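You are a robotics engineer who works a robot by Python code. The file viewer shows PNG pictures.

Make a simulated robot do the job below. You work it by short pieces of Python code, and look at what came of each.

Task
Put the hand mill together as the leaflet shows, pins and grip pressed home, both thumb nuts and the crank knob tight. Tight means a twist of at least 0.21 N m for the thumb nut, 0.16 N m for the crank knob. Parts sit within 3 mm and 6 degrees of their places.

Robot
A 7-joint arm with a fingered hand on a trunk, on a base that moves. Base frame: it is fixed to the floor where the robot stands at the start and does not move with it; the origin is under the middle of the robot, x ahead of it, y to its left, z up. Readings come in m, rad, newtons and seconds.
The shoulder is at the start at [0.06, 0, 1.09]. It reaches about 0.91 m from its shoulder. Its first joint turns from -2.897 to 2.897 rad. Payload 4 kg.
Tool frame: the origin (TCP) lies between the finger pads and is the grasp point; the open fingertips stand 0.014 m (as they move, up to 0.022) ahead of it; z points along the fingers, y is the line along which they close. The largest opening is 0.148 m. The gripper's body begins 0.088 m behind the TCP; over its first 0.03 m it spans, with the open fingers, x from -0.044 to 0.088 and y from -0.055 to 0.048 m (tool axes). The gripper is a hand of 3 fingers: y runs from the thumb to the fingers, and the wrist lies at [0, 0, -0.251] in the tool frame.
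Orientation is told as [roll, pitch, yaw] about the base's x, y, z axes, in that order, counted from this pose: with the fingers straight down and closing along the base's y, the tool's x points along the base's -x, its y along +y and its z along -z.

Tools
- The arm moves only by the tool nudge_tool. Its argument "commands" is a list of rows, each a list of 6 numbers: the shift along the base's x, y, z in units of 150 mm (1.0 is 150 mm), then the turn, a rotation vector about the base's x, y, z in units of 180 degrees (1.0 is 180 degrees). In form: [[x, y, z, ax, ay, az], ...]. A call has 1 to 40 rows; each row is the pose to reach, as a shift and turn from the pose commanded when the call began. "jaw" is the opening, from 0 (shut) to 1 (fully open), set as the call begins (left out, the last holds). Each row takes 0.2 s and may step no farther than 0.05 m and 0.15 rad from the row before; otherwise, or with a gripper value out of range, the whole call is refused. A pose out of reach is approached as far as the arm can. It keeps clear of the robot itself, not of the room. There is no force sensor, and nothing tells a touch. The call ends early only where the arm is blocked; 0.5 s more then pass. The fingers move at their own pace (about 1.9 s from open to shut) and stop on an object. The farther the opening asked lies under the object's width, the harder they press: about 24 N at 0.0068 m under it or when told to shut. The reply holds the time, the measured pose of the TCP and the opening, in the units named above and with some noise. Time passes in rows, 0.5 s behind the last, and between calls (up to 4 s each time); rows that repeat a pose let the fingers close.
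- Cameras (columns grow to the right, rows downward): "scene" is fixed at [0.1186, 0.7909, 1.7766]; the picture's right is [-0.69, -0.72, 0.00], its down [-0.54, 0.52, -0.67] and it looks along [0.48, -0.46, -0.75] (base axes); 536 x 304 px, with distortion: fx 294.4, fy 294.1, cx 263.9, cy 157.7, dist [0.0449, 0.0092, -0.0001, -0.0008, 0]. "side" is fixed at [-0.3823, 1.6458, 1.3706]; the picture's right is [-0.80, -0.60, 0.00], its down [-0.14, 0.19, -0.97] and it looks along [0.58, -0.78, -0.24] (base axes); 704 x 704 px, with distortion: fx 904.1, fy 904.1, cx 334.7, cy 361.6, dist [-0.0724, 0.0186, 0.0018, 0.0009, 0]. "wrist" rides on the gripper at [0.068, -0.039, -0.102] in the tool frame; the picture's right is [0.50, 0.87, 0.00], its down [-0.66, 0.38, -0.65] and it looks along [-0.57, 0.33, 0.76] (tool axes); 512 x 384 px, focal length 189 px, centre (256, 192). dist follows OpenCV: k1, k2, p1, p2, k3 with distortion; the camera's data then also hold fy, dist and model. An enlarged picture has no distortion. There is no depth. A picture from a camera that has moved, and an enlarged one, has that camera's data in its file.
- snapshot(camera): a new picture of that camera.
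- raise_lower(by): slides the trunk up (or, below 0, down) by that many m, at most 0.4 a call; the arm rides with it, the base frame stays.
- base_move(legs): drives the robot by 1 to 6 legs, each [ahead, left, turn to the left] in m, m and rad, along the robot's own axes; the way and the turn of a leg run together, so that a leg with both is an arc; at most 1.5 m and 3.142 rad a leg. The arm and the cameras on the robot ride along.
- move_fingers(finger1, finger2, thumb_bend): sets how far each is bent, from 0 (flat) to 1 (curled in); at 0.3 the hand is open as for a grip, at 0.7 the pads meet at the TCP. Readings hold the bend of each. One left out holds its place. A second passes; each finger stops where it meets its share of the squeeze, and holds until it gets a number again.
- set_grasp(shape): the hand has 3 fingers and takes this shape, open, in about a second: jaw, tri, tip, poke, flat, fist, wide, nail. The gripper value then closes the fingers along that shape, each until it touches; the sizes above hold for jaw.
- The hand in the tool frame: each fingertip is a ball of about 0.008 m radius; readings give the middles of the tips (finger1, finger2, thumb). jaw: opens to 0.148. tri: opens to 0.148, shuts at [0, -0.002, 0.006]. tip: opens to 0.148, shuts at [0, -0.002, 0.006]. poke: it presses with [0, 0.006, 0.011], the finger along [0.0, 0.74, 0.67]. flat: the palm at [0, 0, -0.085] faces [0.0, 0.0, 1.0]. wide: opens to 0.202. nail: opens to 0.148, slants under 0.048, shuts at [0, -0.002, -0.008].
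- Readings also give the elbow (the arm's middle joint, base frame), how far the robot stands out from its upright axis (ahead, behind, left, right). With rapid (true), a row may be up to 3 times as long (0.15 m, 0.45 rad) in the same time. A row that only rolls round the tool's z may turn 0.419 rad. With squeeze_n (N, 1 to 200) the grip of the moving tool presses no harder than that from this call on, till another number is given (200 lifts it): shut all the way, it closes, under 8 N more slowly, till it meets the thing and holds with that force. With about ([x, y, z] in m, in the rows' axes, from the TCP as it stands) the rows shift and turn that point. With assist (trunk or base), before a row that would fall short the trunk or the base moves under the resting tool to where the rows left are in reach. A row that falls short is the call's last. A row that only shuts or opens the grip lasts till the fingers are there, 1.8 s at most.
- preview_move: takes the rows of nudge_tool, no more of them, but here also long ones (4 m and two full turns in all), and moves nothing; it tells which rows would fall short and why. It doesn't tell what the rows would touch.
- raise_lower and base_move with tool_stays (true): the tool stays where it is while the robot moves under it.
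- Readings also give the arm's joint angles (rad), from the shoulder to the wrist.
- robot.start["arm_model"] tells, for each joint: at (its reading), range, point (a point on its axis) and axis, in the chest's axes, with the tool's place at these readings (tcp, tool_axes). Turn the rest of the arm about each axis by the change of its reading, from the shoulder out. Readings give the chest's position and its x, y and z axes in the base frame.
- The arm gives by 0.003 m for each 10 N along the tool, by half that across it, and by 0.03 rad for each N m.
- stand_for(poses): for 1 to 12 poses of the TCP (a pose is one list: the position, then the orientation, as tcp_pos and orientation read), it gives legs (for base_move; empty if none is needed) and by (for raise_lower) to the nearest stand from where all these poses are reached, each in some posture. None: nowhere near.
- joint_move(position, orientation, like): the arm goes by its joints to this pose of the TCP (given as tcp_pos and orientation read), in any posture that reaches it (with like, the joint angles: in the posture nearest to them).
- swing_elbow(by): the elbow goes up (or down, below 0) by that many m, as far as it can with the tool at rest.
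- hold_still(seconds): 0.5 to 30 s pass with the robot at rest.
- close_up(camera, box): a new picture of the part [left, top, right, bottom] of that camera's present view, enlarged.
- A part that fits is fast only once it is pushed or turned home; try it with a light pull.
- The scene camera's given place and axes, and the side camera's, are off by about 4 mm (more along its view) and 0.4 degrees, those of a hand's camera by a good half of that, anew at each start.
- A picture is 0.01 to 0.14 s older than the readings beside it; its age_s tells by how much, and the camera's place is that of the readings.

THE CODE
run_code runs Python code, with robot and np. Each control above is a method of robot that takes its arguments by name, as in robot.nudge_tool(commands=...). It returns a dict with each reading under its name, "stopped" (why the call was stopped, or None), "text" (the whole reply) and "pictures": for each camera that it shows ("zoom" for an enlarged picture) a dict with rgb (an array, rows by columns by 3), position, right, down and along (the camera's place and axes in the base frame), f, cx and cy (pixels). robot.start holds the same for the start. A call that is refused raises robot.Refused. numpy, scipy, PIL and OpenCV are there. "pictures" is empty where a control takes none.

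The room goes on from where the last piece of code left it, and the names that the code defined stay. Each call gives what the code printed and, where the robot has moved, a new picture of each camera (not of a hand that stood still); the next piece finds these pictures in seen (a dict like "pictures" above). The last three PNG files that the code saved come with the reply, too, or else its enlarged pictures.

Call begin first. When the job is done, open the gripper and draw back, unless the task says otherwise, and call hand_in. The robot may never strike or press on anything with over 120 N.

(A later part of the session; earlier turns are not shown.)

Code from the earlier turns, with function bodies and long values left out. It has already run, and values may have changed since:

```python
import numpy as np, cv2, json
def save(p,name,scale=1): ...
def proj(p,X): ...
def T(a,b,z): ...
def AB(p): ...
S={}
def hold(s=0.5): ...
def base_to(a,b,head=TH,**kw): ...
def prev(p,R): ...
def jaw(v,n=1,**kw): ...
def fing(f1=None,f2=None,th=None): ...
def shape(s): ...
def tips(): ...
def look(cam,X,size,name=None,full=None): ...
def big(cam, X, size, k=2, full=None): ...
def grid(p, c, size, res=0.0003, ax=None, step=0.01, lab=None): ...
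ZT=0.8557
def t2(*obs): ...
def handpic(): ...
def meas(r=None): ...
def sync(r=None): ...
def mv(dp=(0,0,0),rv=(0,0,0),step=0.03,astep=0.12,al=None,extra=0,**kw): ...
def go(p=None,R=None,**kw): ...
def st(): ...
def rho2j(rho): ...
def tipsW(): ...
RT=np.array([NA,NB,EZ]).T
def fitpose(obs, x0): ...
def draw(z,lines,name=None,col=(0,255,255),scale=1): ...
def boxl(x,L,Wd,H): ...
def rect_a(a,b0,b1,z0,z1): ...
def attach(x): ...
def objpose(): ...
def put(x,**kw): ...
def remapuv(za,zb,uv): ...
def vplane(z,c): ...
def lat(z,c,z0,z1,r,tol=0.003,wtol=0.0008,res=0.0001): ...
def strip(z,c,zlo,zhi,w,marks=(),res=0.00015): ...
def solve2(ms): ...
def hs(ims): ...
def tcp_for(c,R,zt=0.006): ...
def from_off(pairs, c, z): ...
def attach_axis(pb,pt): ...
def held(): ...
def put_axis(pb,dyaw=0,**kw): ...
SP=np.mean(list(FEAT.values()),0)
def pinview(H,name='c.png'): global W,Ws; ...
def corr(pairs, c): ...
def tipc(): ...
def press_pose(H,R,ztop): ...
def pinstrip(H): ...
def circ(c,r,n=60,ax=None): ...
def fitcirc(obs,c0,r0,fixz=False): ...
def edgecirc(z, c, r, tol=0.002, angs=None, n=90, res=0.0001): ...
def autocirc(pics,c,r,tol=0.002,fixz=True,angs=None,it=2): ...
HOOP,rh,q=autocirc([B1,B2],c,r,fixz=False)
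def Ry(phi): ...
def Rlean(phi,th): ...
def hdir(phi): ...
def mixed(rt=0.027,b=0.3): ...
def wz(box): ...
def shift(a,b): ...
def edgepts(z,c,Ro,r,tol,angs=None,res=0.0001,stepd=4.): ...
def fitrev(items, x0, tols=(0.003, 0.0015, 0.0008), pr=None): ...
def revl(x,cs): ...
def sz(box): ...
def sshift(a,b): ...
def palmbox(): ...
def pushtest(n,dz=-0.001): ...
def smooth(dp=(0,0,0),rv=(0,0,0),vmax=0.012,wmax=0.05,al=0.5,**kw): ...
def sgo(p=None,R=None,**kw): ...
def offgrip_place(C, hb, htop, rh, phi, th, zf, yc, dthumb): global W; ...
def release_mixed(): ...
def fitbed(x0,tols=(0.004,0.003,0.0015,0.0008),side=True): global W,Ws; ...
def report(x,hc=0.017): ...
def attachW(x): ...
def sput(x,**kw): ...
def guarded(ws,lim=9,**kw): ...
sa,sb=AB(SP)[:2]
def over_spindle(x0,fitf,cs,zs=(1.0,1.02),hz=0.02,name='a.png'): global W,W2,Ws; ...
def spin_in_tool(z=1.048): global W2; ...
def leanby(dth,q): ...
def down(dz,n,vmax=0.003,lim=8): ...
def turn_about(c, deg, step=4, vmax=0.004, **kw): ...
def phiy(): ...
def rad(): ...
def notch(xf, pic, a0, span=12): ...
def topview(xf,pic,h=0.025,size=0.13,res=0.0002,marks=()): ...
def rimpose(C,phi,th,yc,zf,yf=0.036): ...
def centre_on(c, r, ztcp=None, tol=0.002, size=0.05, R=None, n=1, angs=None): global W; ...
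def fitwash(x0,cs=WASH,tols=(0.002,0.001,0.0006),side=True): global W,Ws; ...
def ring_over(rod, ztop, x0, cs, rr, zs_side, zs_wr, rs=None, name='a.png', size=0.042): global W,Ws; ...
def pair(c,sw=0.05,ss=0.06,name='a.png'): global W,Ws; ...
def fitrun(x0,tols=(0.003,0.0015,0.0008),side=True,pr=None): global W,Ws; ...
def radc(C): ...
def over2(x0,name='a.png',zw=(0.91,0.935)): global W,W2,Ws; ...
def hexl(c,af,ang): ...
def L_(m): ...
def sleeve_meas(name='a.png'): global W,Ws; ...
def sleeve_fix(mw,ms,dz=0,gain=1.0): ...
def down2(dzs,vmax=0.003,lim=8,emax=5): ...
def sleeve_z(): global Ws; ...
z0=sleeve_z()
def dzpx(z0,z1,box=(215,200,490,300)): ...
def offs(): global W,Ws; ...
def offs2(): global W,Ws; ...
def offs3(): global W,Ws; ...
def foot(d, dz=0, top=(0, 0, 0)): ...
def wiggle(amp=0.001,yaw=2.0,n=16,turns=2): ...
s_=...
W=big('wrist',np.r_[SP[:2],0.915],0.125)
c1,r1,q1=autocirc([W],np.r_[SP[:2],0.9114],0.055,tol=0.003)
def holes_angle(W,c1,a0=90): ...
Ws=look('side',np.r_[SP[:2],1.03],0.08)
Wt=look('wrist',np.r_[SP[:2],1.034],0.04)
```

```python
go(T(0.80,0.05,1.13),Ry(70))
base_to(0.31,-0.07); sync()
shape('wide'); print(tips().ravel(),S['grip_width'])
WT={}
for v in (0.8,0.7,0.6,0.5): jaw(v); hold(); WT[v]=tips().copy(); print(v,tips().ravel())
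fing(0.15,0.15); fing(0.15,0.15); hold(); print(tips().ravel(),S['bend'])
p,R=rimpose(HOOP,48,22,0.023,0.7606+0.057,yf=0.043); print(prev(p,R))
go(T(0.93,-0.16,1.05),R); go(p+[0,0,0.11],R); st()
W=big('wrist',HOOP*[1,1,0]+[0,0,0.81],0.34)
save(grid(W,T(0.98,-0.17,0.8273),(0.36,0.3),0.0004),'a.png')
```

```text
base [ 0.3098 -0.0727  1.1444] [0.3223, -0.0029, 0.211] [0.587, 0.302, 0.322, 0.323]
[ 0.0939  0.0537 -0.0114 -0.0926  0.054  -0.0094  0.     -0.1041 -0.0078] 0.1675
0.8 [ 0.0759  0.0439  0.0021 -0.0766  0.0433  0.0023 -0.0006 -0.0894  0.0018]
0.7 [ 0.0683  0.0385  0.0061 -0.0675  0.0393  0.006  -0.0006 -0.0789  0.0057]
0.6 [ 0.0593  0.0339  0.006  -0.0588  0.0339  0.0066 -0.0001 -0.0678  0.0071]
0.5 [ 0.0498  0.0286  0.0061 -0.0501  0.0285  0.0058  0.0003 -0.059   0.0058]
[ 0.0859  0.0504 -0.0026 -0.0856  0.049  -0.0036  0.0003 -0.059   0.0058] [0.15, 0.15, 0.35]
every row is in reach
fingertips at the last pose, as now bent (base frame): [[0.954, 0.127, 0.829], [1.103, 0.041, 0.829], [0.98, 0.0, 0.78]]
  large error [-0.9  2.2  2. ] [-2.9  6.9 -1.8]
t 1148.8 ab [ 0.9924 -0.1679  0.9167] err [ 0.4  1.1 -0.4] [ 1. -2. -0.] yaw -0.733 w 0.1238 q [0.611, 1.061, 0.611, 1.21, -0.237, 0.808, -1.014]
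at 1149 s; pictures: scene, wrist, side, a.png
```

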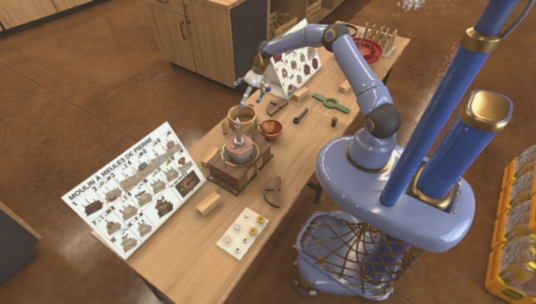

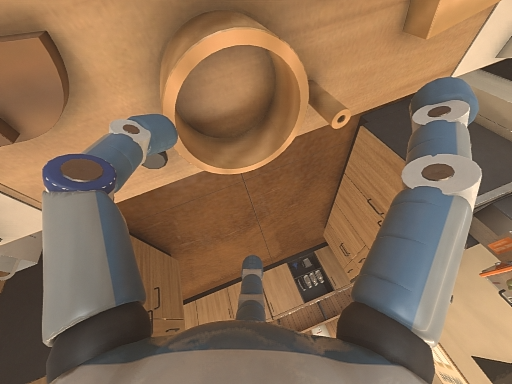

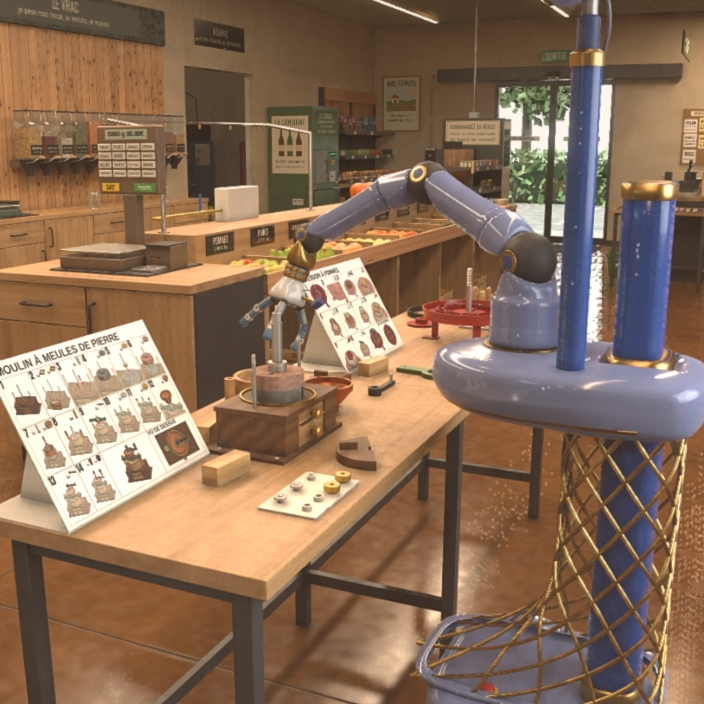

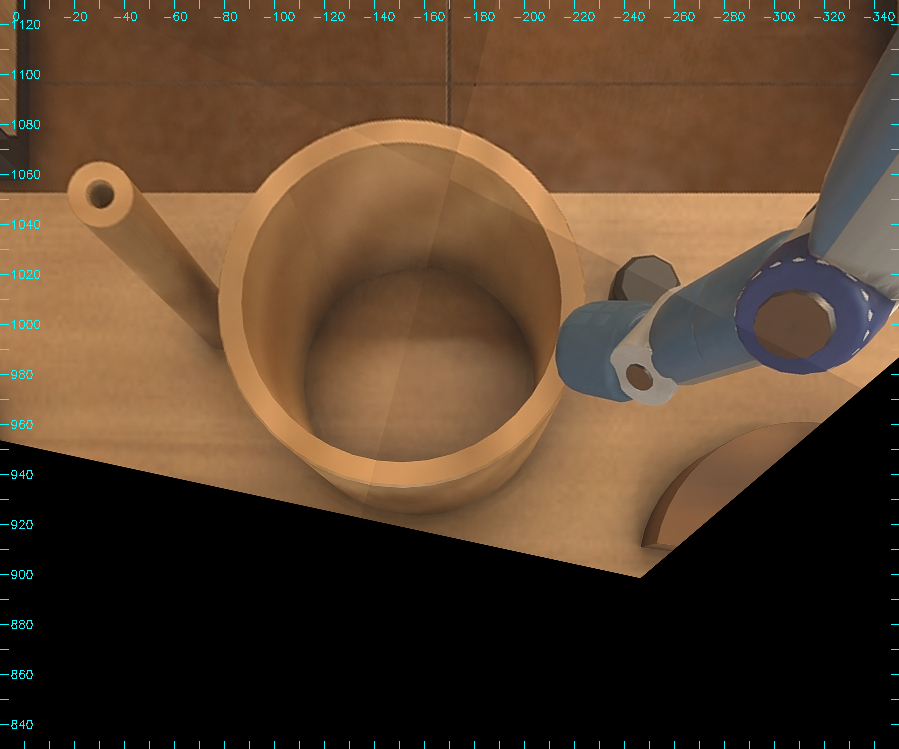

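```python
c,r,q=autocirc([W],HOOP*[1,1,0]+[0,0,0.8273],0.0639,tol=0.003); print(AB(c),r,q); CH=c.copy()
HOOPC=[(0.0663,0.0736),(0.0663,0.0639),(0,0.0736)]
def fithoop(x0,tols=(0.004,0.002,0.001),side=False,pr=None):
    global W,Ws
    c=RT@np.array(x0[:3])+[0,0,0.055]; W=big('wrist',c,0.2); it=[(W,0.0663,0.0736,None),(W,0.0663,0.0639,None),(W,0,0.0736,[(150,230)])]
    if side: Ws=look('side',c-[0,0,0.02],0.2); it+=[(Ws,0.0663,0.0736,[(0,360)]),(Ws,0.0663,0.0639,None),(Ws,0,0.0736,[(50,190)])]
    return fitrev(it,x0,tols=tols,pr=pr)
p,R=rimpose(CH,48,22,0.023,0.7606+0.057,yf=0.043)
go(p+[0,0,0.06]-0.005*hdir(48),R,step=0.02); print(radc(CH))
sgo(p-0.005*hdir(48),R,vmax=0.006); print(radc(CH))
xh=fithoop(np.r_[AB(CH)[:2],0.761,0,0],pr=[0.02,0.02,0.001,0.003,0.003]); report(xh,0.057); print(radc(RT@xh[:3]))
save(draw(W,revl(xh,HOOPC)),'a.png')
```

```text
[ 1.0089 -0.1509  0.8273] 0.06391494528616312 0.978021978021978
([(0.0852, 0.8887), (0.0891, 0.8894), (0.0818, 0.8398)], array([-1.6, -0.3, -0.4]))
([(0.0866, 0.8287), (0.0876, 0.8291), (0.082, 0.7797)], array([-0.4, -0.4, -0.3]))
fit [ 1.0083 -0.1508  0.7611] tilt deg [-0.06  0.01] inl [(90, 0.5), (90, 1.0), (10, 0.6)]
axis in tool [0.0013 0.0311 0.001 ] [ 0.0004  0.3778 -0.9259] at palm y [ 0.0014  0.0674 -0.088 ] tips above bottom [0.0676 0.068  0.0185]
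([(0.0862, 0.8287), (0.0881, 0.8291), (0.0816, 0.7797)], array([-0.4, -0.4, -0.3]))
at 1153 s; pictures: scene, wrist, side, a.png
```

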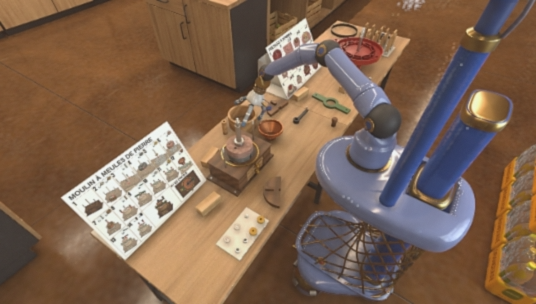

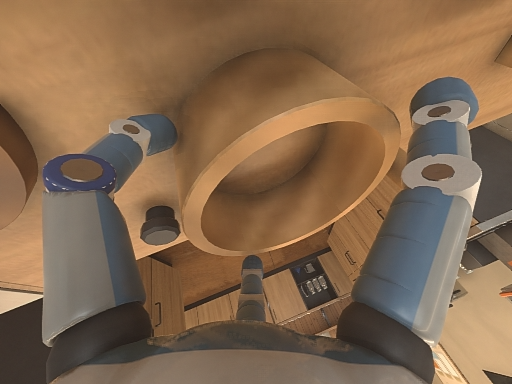

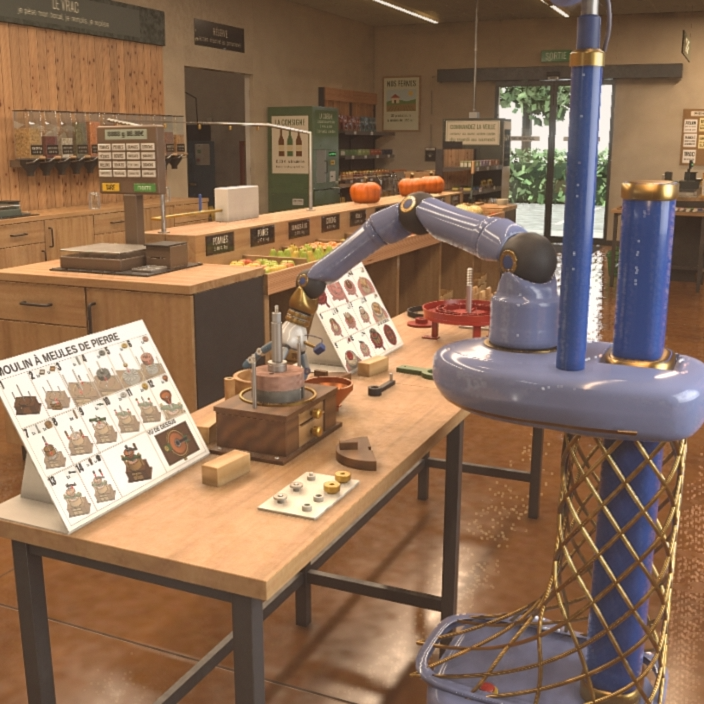

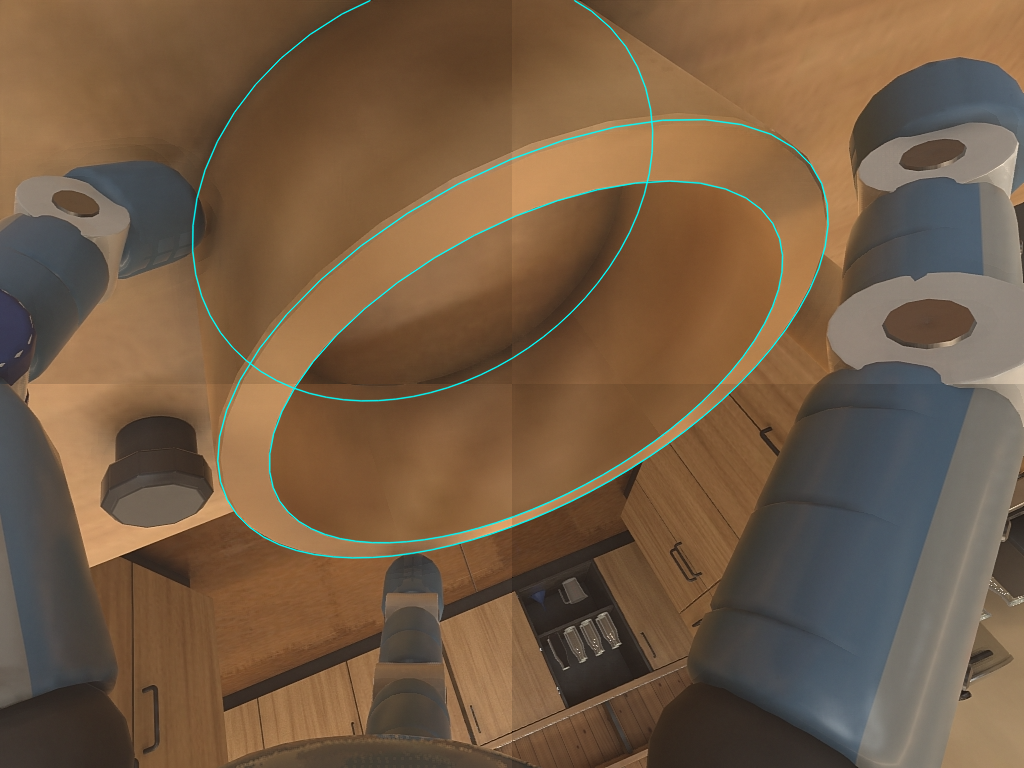

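```python
leanby(-2,np.array([0,-0.059,0.006])); smooth([0,0,-0.003]+0.001*hdir(138),al=0); print(radc(CH))
jaw(0,squeeze_n=200); hold(); print(S['bend'],tips().ravel())
xh=fithoop(xh,tols=(0.008,0.004,0.002,0.001),pr=[0.02,0.02,0.002,0.03,0.03]); report(xh,0.057); print(radc(RT@xh[:3]))
smooth((0,0,0.010),vmax=0.002,al=0)
xh=fithoop(xh+[0,0,0.008,0,0],tols=(0.004,0.003,0.002,0.001),pr=[0.02,0.02,0.004,0.05,0.05]); report(xh,0.057); print(radc(RT@xh[:3]),tips().ravel())
bx=[150,130,310,250]; ref=wz(bx); hold(5); print(shift(ref,wz(bx)))
save(draw(W,revl(xh,HOOPC)),'a.png')
```

```text
([(0.088, 0.8222), (0.0869, 0.8227), (0.0819, 0.7769)], array([-0.3, -0.3, -0.3]))
[0.27, 0.27, 0.33] [ 0.0787  0.0383  0.0015 -0.0788  0.0364  0.0015 -0.0004 -0.0646  0.0085]
fit [ 1.0059 -0.1546  0.7605] tilt deg [-0.03  0.05] inl [(90, 0.51), (90, 1.0), (9, 0.89)]
axis in tool [ 0.0002  0.0245 -0.0039] [-0.0031  0.3465 -0.938 ] at palm y [-0.      0.0556 -0.088 ] tips above bottom [0.0565 0.0564 0.0146]
([(0.0799, 0.8171), (0.0801, 0.8169), (0.0793, 0.7752)], array([-1.1,  2.7, -2.4]))
fit [ 1.0009 -0.1541  0.7703] tilt deg [0.21 2.59] inl [(90, 0.61), (90, 0.54), (9, 0.44)]
axis in tool [ 0.0013  0.0257 -0.0083] [-0.0363  0.3661 -0.9299] at palm y [-0.0018  0.057  -0.088 ] tips above bottom [0.0484 0.0531 0.0078]
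([(0.0759, 0.8211), (0.0818, 0.8202), (0.0776, 0.7801)], array([-0.1,  0. ,  1.7])) [ 0.0779  0.0354  0.0018 -0.0772  0.0351  0.0027  0.0003 -0.0648  0.0091]
(0, 0, 0.99)
at 1167 s; pictures: scene, wrist, side, a.png
```

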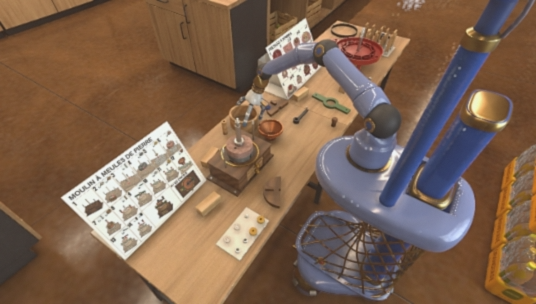

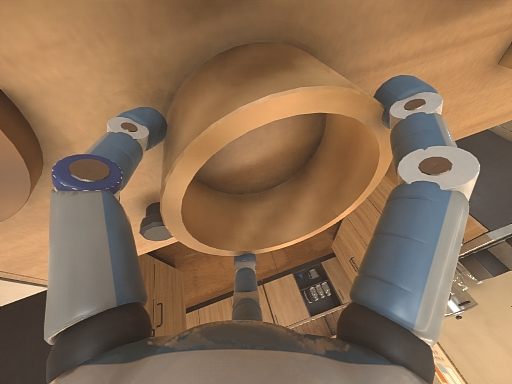

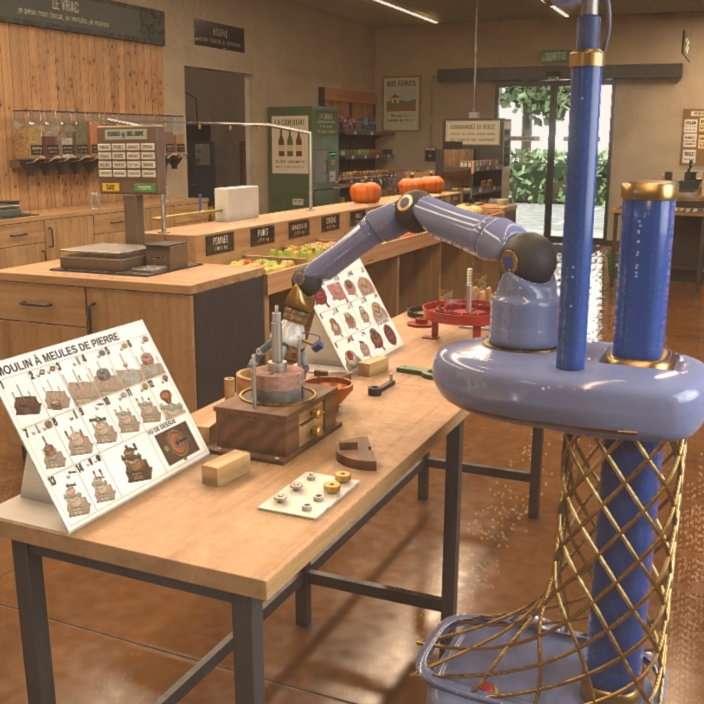

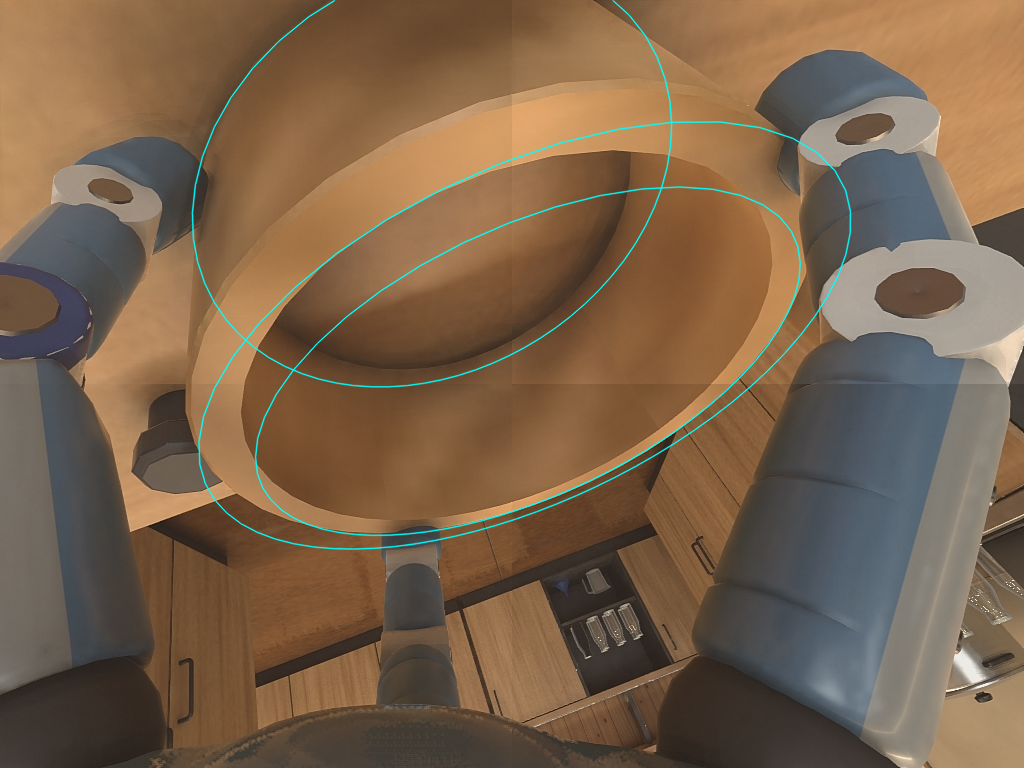

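```python
import io,contextlib
def fitq(items,x0,**kw):
    b=io.StringIO()
    with contextlib.redirect_stdout(b): x=fitrev(items,x0,**kw)
    s=b.getvalue(); import re; q=[float(v) for v in re.findall(r'\(\d+, ([\d.]+)\)',s)]
    return x,q,s.strip()
def edge_score(pic,lines):
    g=cv2.GaussianBlur(np.asarray(pic['rgb']).astype(np.float32),(0,0),1.5); G=np.sqrt((cv2.Sobel(g,-1,1,0)**2+cv2.Sobel(g,-1,0,1)**2).sum(2)); G=np.minimum(G,np.percentile(G,97))
    uv=np.vstack([proj(pic,np.array(L)) for L in lines]).astype(np.float32); return float(cv2.remap(G,uv[:,0:1],uv[:,1:2],cv2.INTER_LINEAR).mean())
it=[(W,0.0663,0.0736,None),(W,0.0663,0.0639,None)]
res=[]
for da in (-0.004,0):
  for dz in (0.002,0.005):
    for t in (0,0.04):
        x,q,s=fitq(it,np.array([1.0059+da,-0.1546+da,0.7605+dz,t*0.74,-t*0.67]),tols=(0.004,0.003,0.002,0.001),pr=[0.02,0.02,0.01,0.1,0.1]); res.append((edge_score(W,revl(x,HOOPC[:2])),x,s))
res.sort(key=lambda r:-r[0]); [print(round(r[0],1),r[2]) for r in res[:4]]
xh=res[0][1]; report(xh,0.057); save(draw(W,revl(xh,HOOPC)),'a.png')
```

```text
90.8 fit [ 1.004  -0.154   0.7634] tilt deg [ 1.76 -0.95] inl [(90, 0.46), (90, 1.0)]
90.8 fit [ 1.004  -0.154   0.7634] tilt deg [ 1.77 -0.96] inl [(90, 0.48), (90, 0.99)]
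90.7 fit [ 1.004  -0.154   0.7634] tilt deg [ 1.76 -0.94] inl [(90, 0.47), (90, 0.99)]
90.7 fit [ 1.004  -0.154   0.7634] tilt deg [ 1.76 -0.95] inl [(90, 0.48), (90, 0.99)]
axis in tool [ 0.0006  0.022  -0.0023] [-0.0085  0.3085 -0.9512] at palm y [-0.0002  0.0498 -0.088 ] tips above bottom [0.0566 0.0571 0.0194]
at 1167 s; pictures: a.png
```

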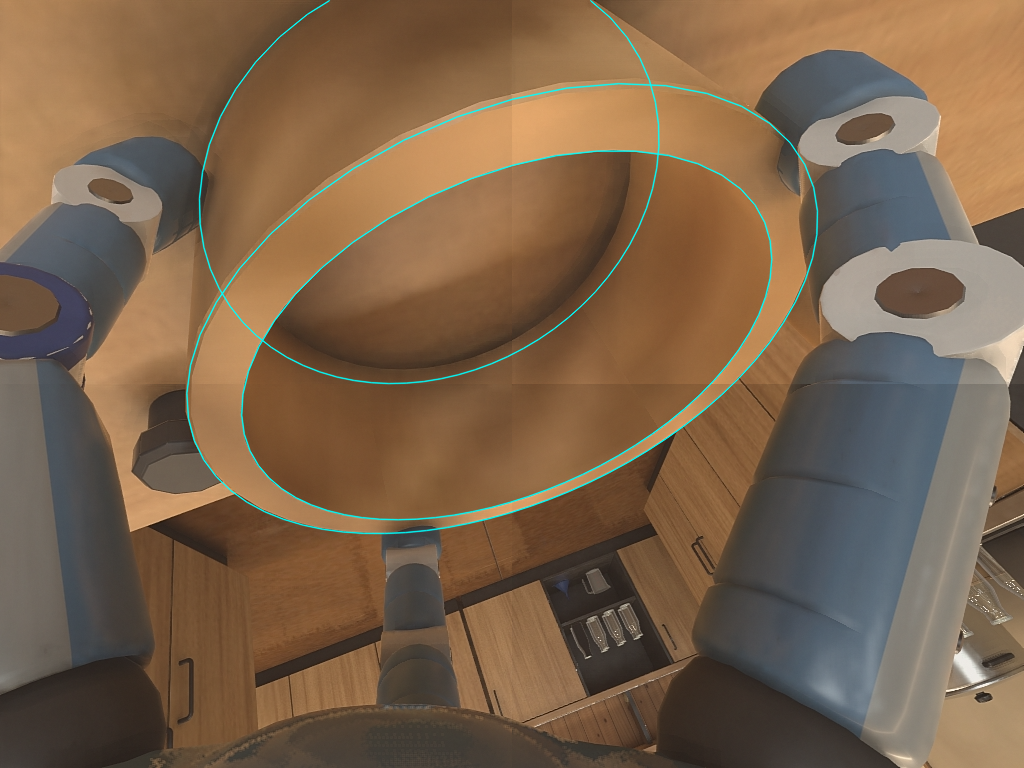

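```python
def fithoop(x0,side=False,tols=(0.003,0.002,0.001),pr=[0.02,0.02,0.01,0.1,0.1]):
    global W,Ws
    c=RT@np.array(x0[:3])+[0,0,0.055]; W=big('wrist',c,0.21); it=[(W,0.0663,0.0730,None),(W,0.0663,0.0639,None)]
    res=[]
    for d in ([0,0,0],[0,0,0.002],[0,0,-0.002],[0.002,0.002,0],[-0.002,-0.002,0]):
        x,q,s=fitq(it,np.array(x0[:5])+np.r_[d,0,0],tols=tols,pr=pr); res.append((edge_score(W,revl(x,HOOPC[:2])),x,s))
    res.sort(key=lambda r:-r[0]); print(round(res[0][0],1),res[0][2]); return res[0][1]
sync(); attachW(np.r_[xh,0])
smooth((0,0,0.012),vmax=0.003,al=0); print(shift(ref,wz(bx)))
xh=fithoop(objpose()); report(xh,0.057); attachW(np.r_[xh,0])
sput([1.003,-0.154,0.79,0,0,0],vmax=0.004,wmax=0.015); hold(4); print(shift(ref,wz(bx)),tips().ravel())
xh=fithoop(objpose()); report(xh,0.057); attachW(np.r_[xh,0])
save(draw(W,revl(xh,HOOPC)),'a.png')
```

```text
(22, -71, 0.72)
87.3 fit [ 1.0044 -0.1542  0.7762] tilt deg [ 1.59 -0.95] inl [(90, 0.81), (90, 0.99)]
axis in tool [ 0.0004  0.0224 -0.0024] [-0.0067  0.311  -0.9504] at palm y [-0.0002  0.0505 -0.088 ] tips above bottom [0.0568 0.058  0.0189]
(-4, 50, 0.53) [ 0.0786  0.0342  0.0025 -0.0768  0.0338  0.0032  0.0003 -0.0648  0.0091]
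89.0 fit [ 1.0048 -0.1529  0.79  ] tilt deg [ 1.88 -1.4 ] inl [(90, 0.82), (90, 1.0)]
axis in tool [ 0.0005  0.0211 -0.0016] [-0.0066  0.278  -0.9605] at palm y [-0.0001  0.0461 -0.088 ] tips above bottom [0.0562 0.0564 0.0228]
at 1174 s; pictures: scene, wrist, side, a.png
```

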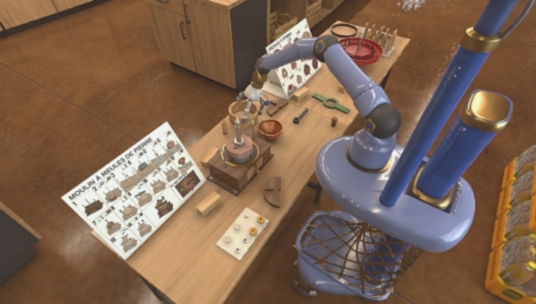

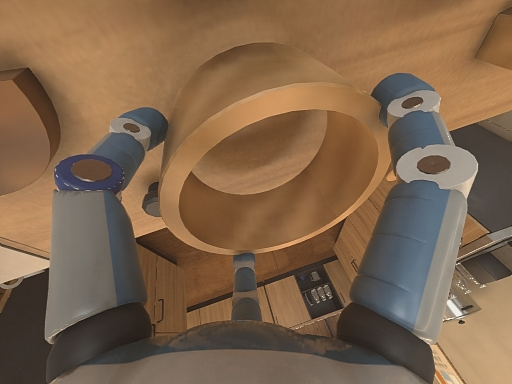

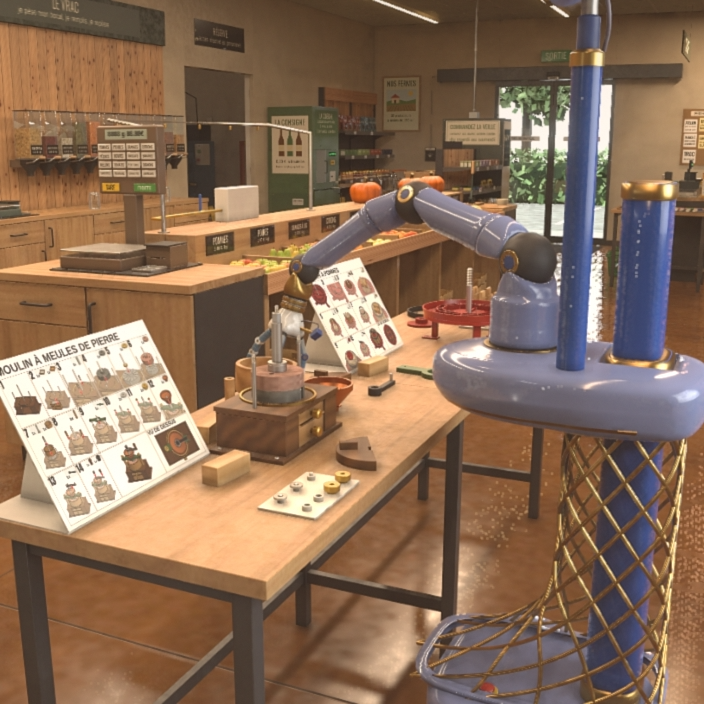

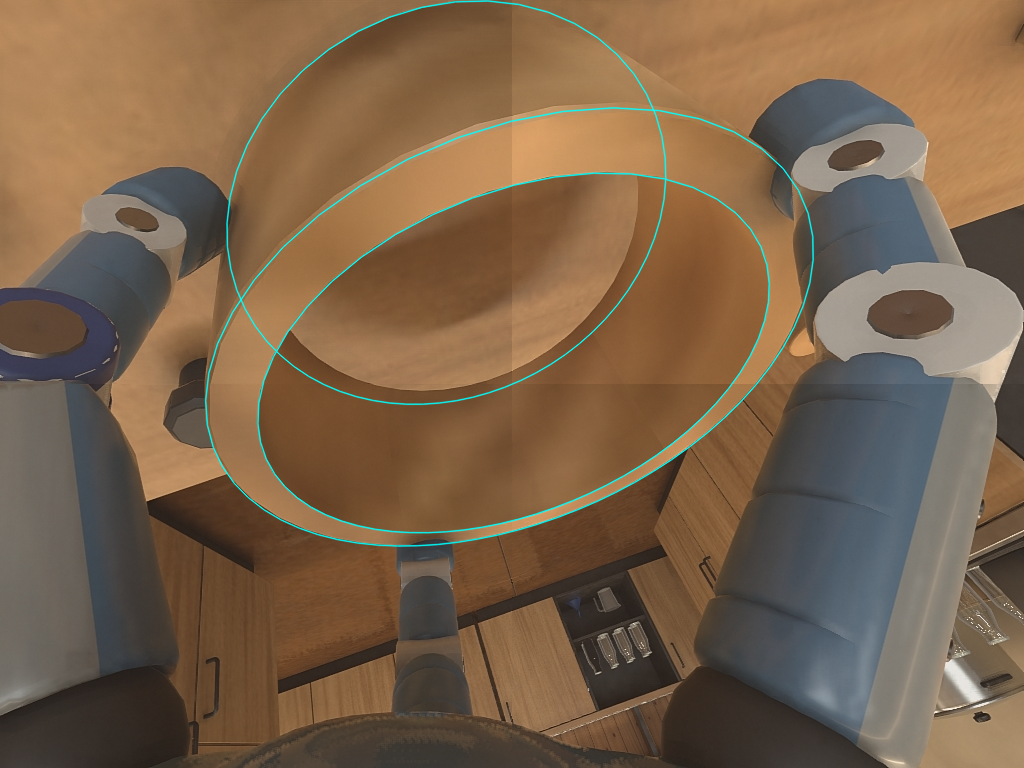

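```python
for i in range(2):
    hold(5); xh=fithoop(xh); report(xh,0.057); print(tips().ravel())
save(draw(W,revl(xh,HOOPC))[::2,::2],'a.png')
```

```text
89.1 fit [ 1.0049 -0.1534  0.7897] tilt deg [ 1.95 -1.49] inl [(90, 0.8), (90, 1.0)]
axis in tool [ 0.0002  0.0206 -0.0014] [-0.0063  0.2762 -0.9611] at palm y [-0.0004  0.0455 -0.088 ] tips above bottom [0.056  0.0575 0.0233]
[ 0.0779  0.0337  0.0029 -0.0775  0.0333  0.0022  0.0003 -0.0648  0.0091]
90.8 fit [ 1.005  -0.1527  0.7897] tilt deg [ 2.17 -1.7 ] inl [(90, 0.82), (90, 0.98)]
axis in tool [ 0.0006  0.0209 -0.0013] [-0.0062  0.2711 -0.9625] at palm y [ 0.      0.0453 -0.088 ] tips above bottom [0.0574 0.0574 0.0237]
[ 0.0773  0.0346  0.0016 -0.0768  0.0337  0.0024  0.0003 -0.0648  0.0091]
at 1184 s; pictures: scene, wrist, side, a.png
```

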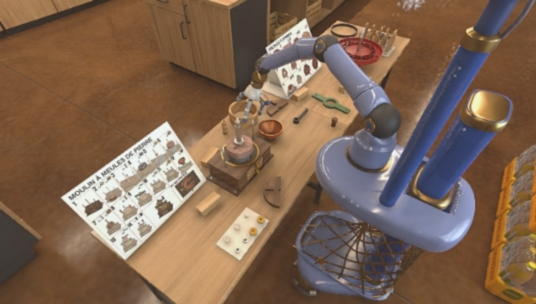

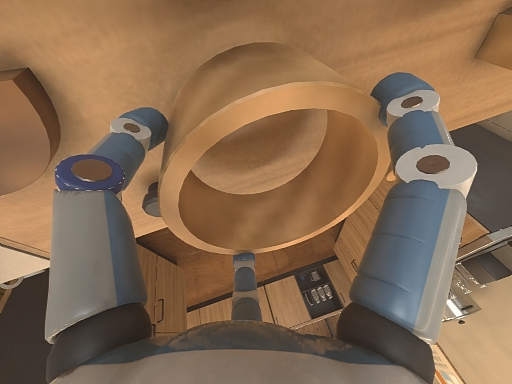

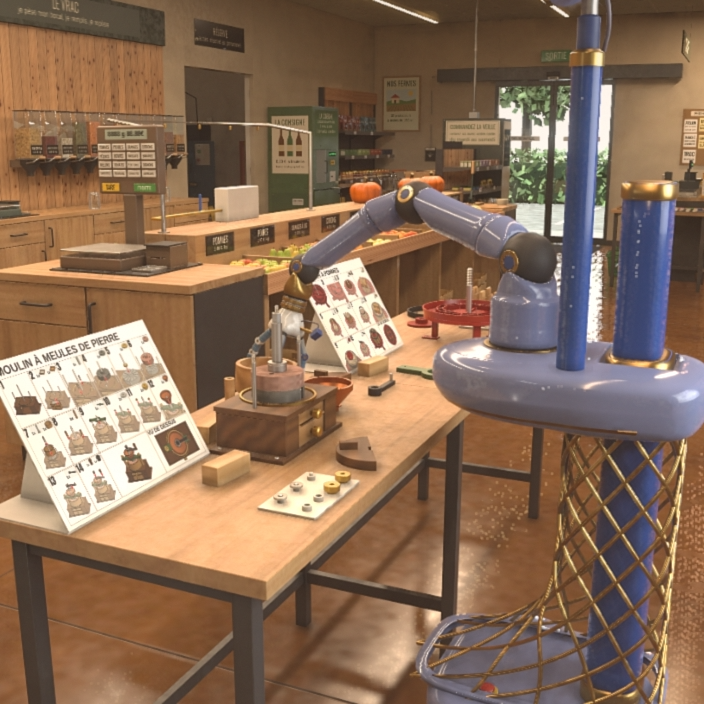

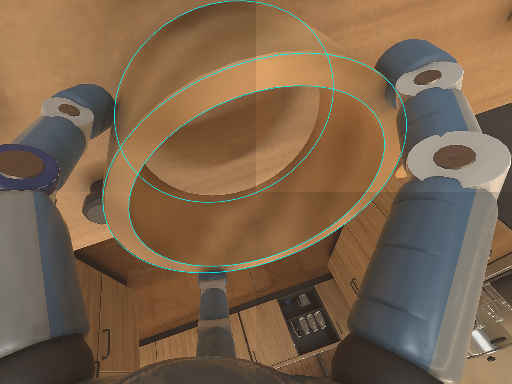

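```python
attachW(np.r_[xh,0])
def tv(t,phi=48):  # tilt by t degrees toward the thumb, as a rotation vector in table axes
    return np.radians(t)*np.array([np.sin(np.radians(phi)),-np.cos(np.radians(phi)),0])
for w in ([1.0,-0.153,0.87],[0.97,-0.15,1.0],[0.90,-0.05,1.08],[sa,sb,1.08],[sa,sb,0.99]):
    sput(np.r_[w,tv(3)],vmax=0.018); print(w,S['err'].round(1),tips().ravel())
xh=fithoop(objpose()); report(xh,0.057); attachW(np.r_[xh,0]); st(); print(spin_in_tool())
Ws=look('side',np.r_[SP[:2],1.02],0.3)
save(hs([draw(W,revl(xh,HOOPC))[::2,::2],draw(Ws,revl(xh,HOOPC))]),'a.png')
```

```text
[1.0, -0.153, 0.87] [0.1 0.1 2.3] [ 0.0773  0.034   0.0011 -0.0768  0.0337  0.0024  0.     -0.0657  0.0091]
[0.97, -0.15, 1.0] [-0.2  0.1 -1. ] [ 0.0767  0.0338  0.0027 -0.0768  0.035   0.0035  0.     -0.0648  0.0082]
[0.9, -0.05, 1.08] [-0.1  0.1 -0.1] [ 0.0774  0.0331  0.0028 -0.0769  0.0344  0.0029  0.0001 -0.0639  0.0082]
[np.float64(0.8415960655409195), np.float64(0.0907574552176459), 1.08] [-0.2  0.   0.5] [ 0.0772  0.0348  0.0028 -0.0769  0.0344  0.0029  0.001  -0.0635  0.0075]
[np.float64(0.8415960655409195), np.float64(0.0907574552176459), 0.99] [-0.8 -0.2 -0.4] [ 0.0772  0.0348  0.0028 -0.0769  0.0344  0.0029  0.     -0.064   0.0091]
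115.6 fit [0.8425 0.0922 0.9884] tilt deg [ 4.2  -3.71] inl [(90, 0.74), (90, 0.99)]
axis in tool [ 0.0004  0.0202 -0.0002] [-0.0069  0.2252 -0.9743] at palm y [-0.0003  0.0405 -0.088 ] tips above bottom [0.0569 0.0577 0.029 ]
t 1197.1 ab [0.8263 0.0736 1.0385] err [-0.8 -0.2 -0.4] [-1.  1.  2.] yaw -0.731 w 0.1373 q [0.398, 0.401, 0.74, 1.943, -0.166, 0.62, -0.459]
(array([-0.0005,  0.0539, -0.088 ]), np.float64(18.62))
at 1197 s; pictures: scene, wrist, side, a.png
```

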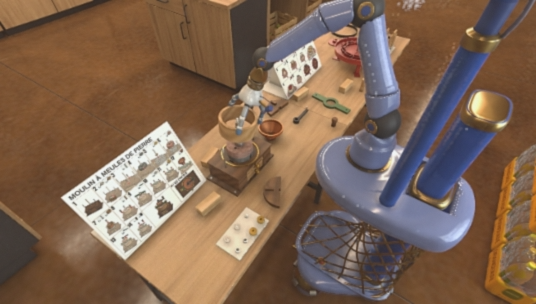

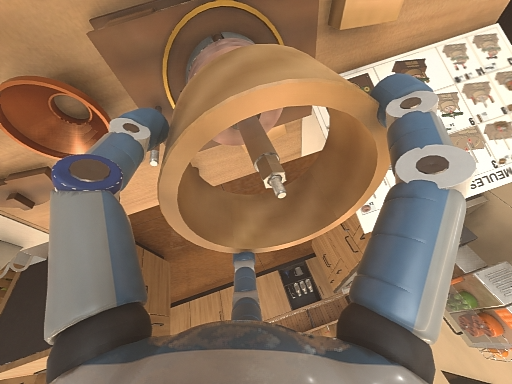

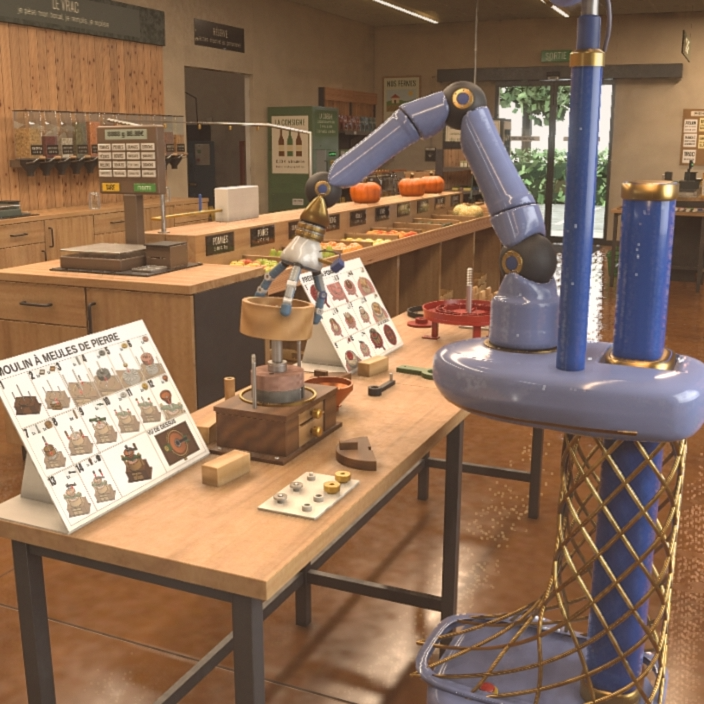

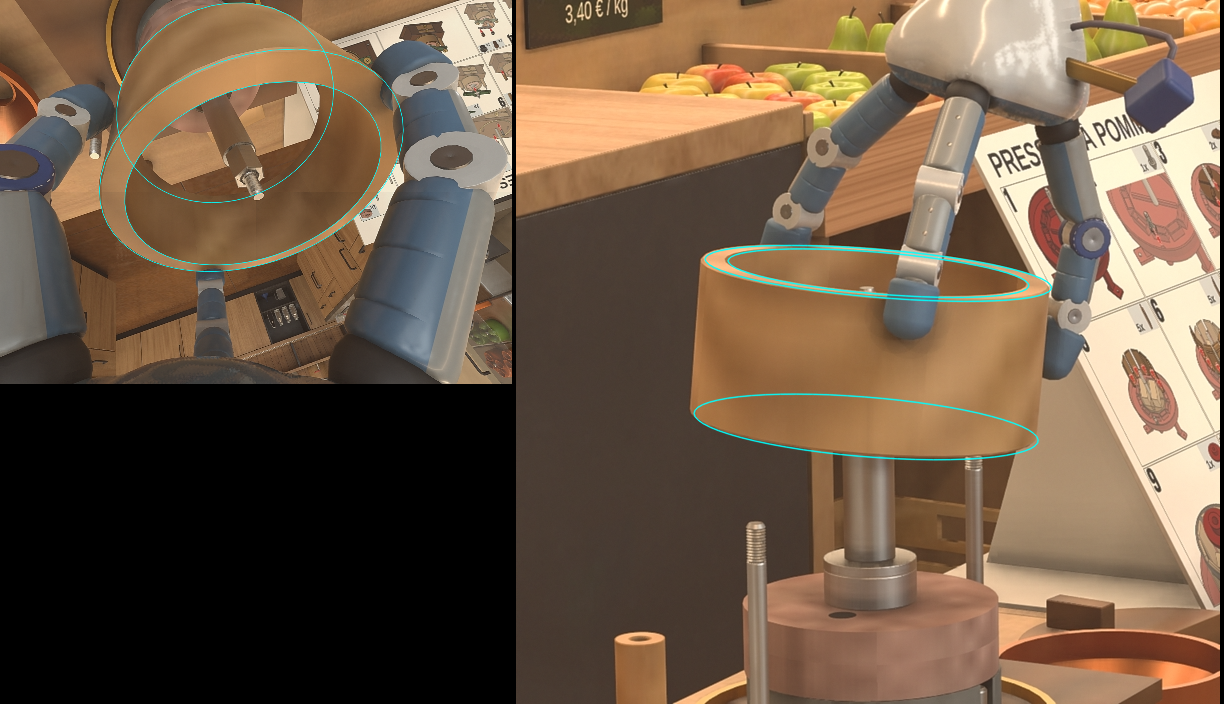

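```python
def keep(z,dxy=(0,0)):
    o=objpose(); return smooth(T(sa+dxy[0],sb+dxy[1],z)-RT@o[:3],vmax=0.006,al=0.3)
keep(0.93,(-0.0015,-0.0017)); xh=fithoop(objpose()); attachW(np.r_[xh,0]); print(spin_in_tool())
keep(0.895,(-0.0015,-0.0017)); xh=fithoop(objpose()); report(xh,0.057); attachW(np.r_[xh,0]); print(spin_in_tool(),S['err'].round(1))
Ws=look('side',np.r_[SP[:2],0.895],0.19)
RINGL=[circ(np.r_[SP[:2],ZT+0.005],0.075),circ(np.r_[SP[:2],ZT+0.005],0.0785)]
save(draw(Ws,revl(xh,HOOPC)+RINGL,scale=1.5),'a.png'); Ws2=look('side',np.r_[SP[:2],1.0],0.25,'b.png')
```

```text
108.0 fit [0.8397 0.089  0.9297] tilt deg [ 4.95 -4.28] inl [(90, 0.8), (90, 0.97)]
(array([-0.0002,  0.0589, -0.088 ]), np.float64(18.63))
95.8 fit [0.8407 0.0891 0.8953] tilt deg [ 4.82 -4.11] inl [(90, 0.77), (90, 0.99)]
axis in tool [0.0006 0.0197 0.0001] [-0.009   0.2136 -0.9769] at palm y [-0.0002  0.039  -0.088 ] tips above bottom [0.0564 0.0579 0.0307]
(array([ 0.0006,  0.058 , -0.088 ]), np.float64(18.67)) [0.9 0.1 0.2]
at 1203 s; pictures: scene, wrist, side, a.png, b.png
```

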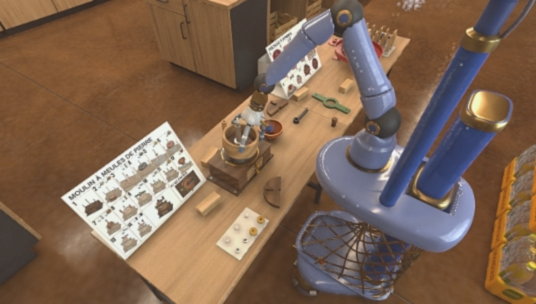

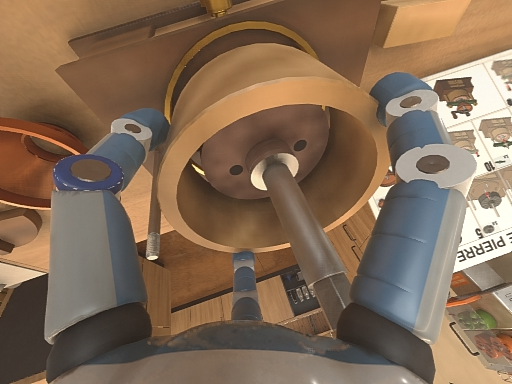

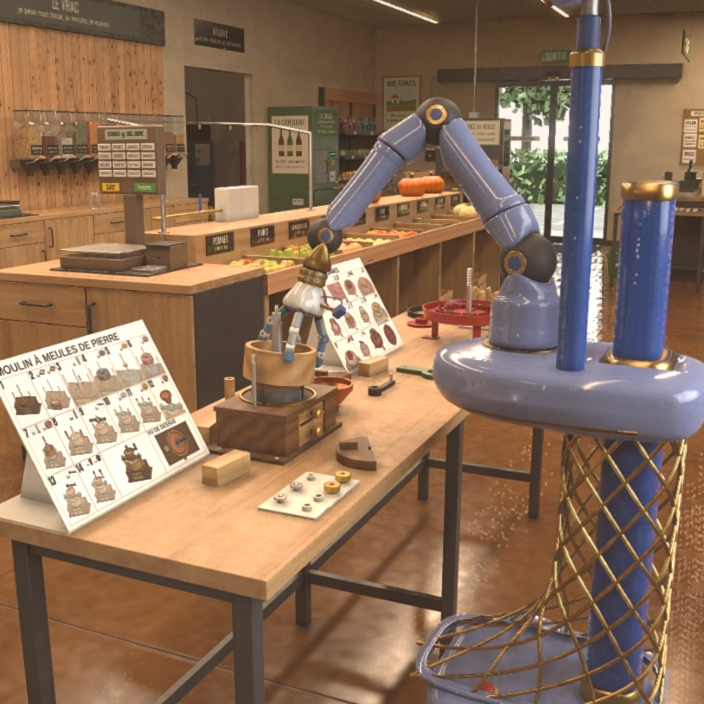

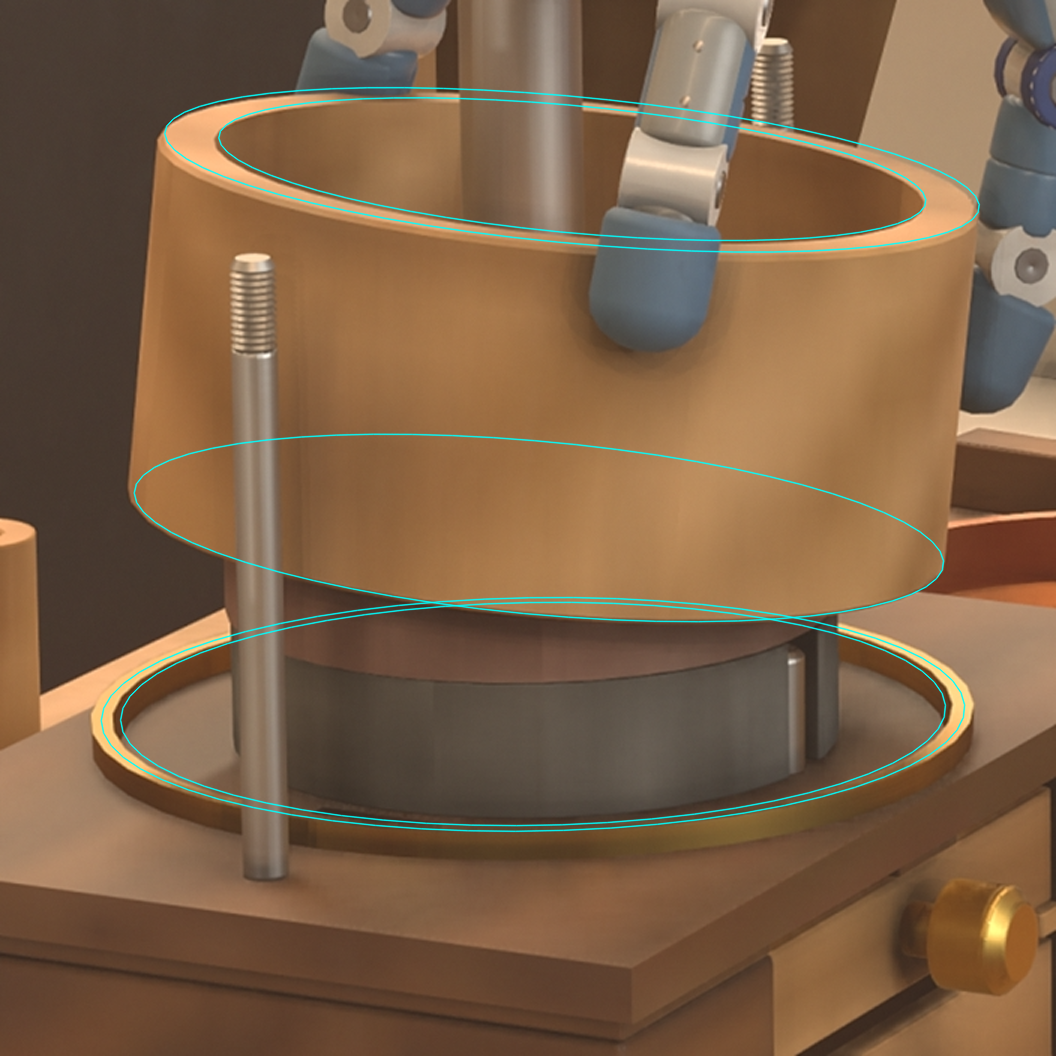

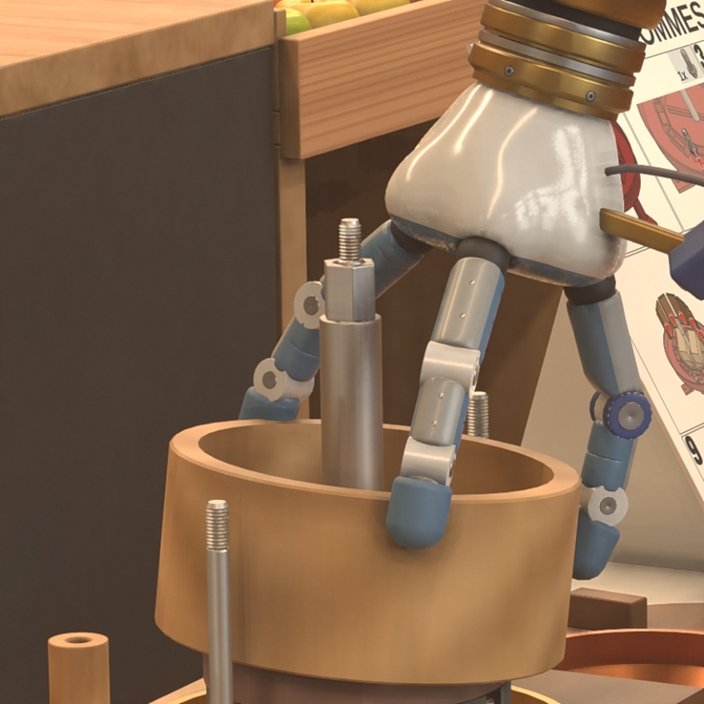

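```python
RINGL=[circ(np.r_[SP[:2],ZT+0.005],0.0762)]
keep(0.872,(-0.0003,-0.0005)); xh=fithoop(objpose()); attachW(np.r_[xh,0]); print(spin_in_tool(),S['err'].round(1))
Ws=look('side',np.r_[SP[:2],0.88],0.18); W1=big('wrist',np.r_[SP[:2],0.86]+0.05*hdir(180),0.12)
save(hs([draw(Ws,[]),draw(W1,[])]),'a.png')
```

```text
100.2 fit [0.841  0.0904 0.8716] tilt deg [ 4.79 -4.11] inl [(90, 0.82), (90, 0.98)]
(array([-0.0002,  0.0569, -0.088 ]), np.float64(18.61)) [-0.5  0.1 -0.4]
at 1205 s; pictures: scene, wrist, side, a.png
```

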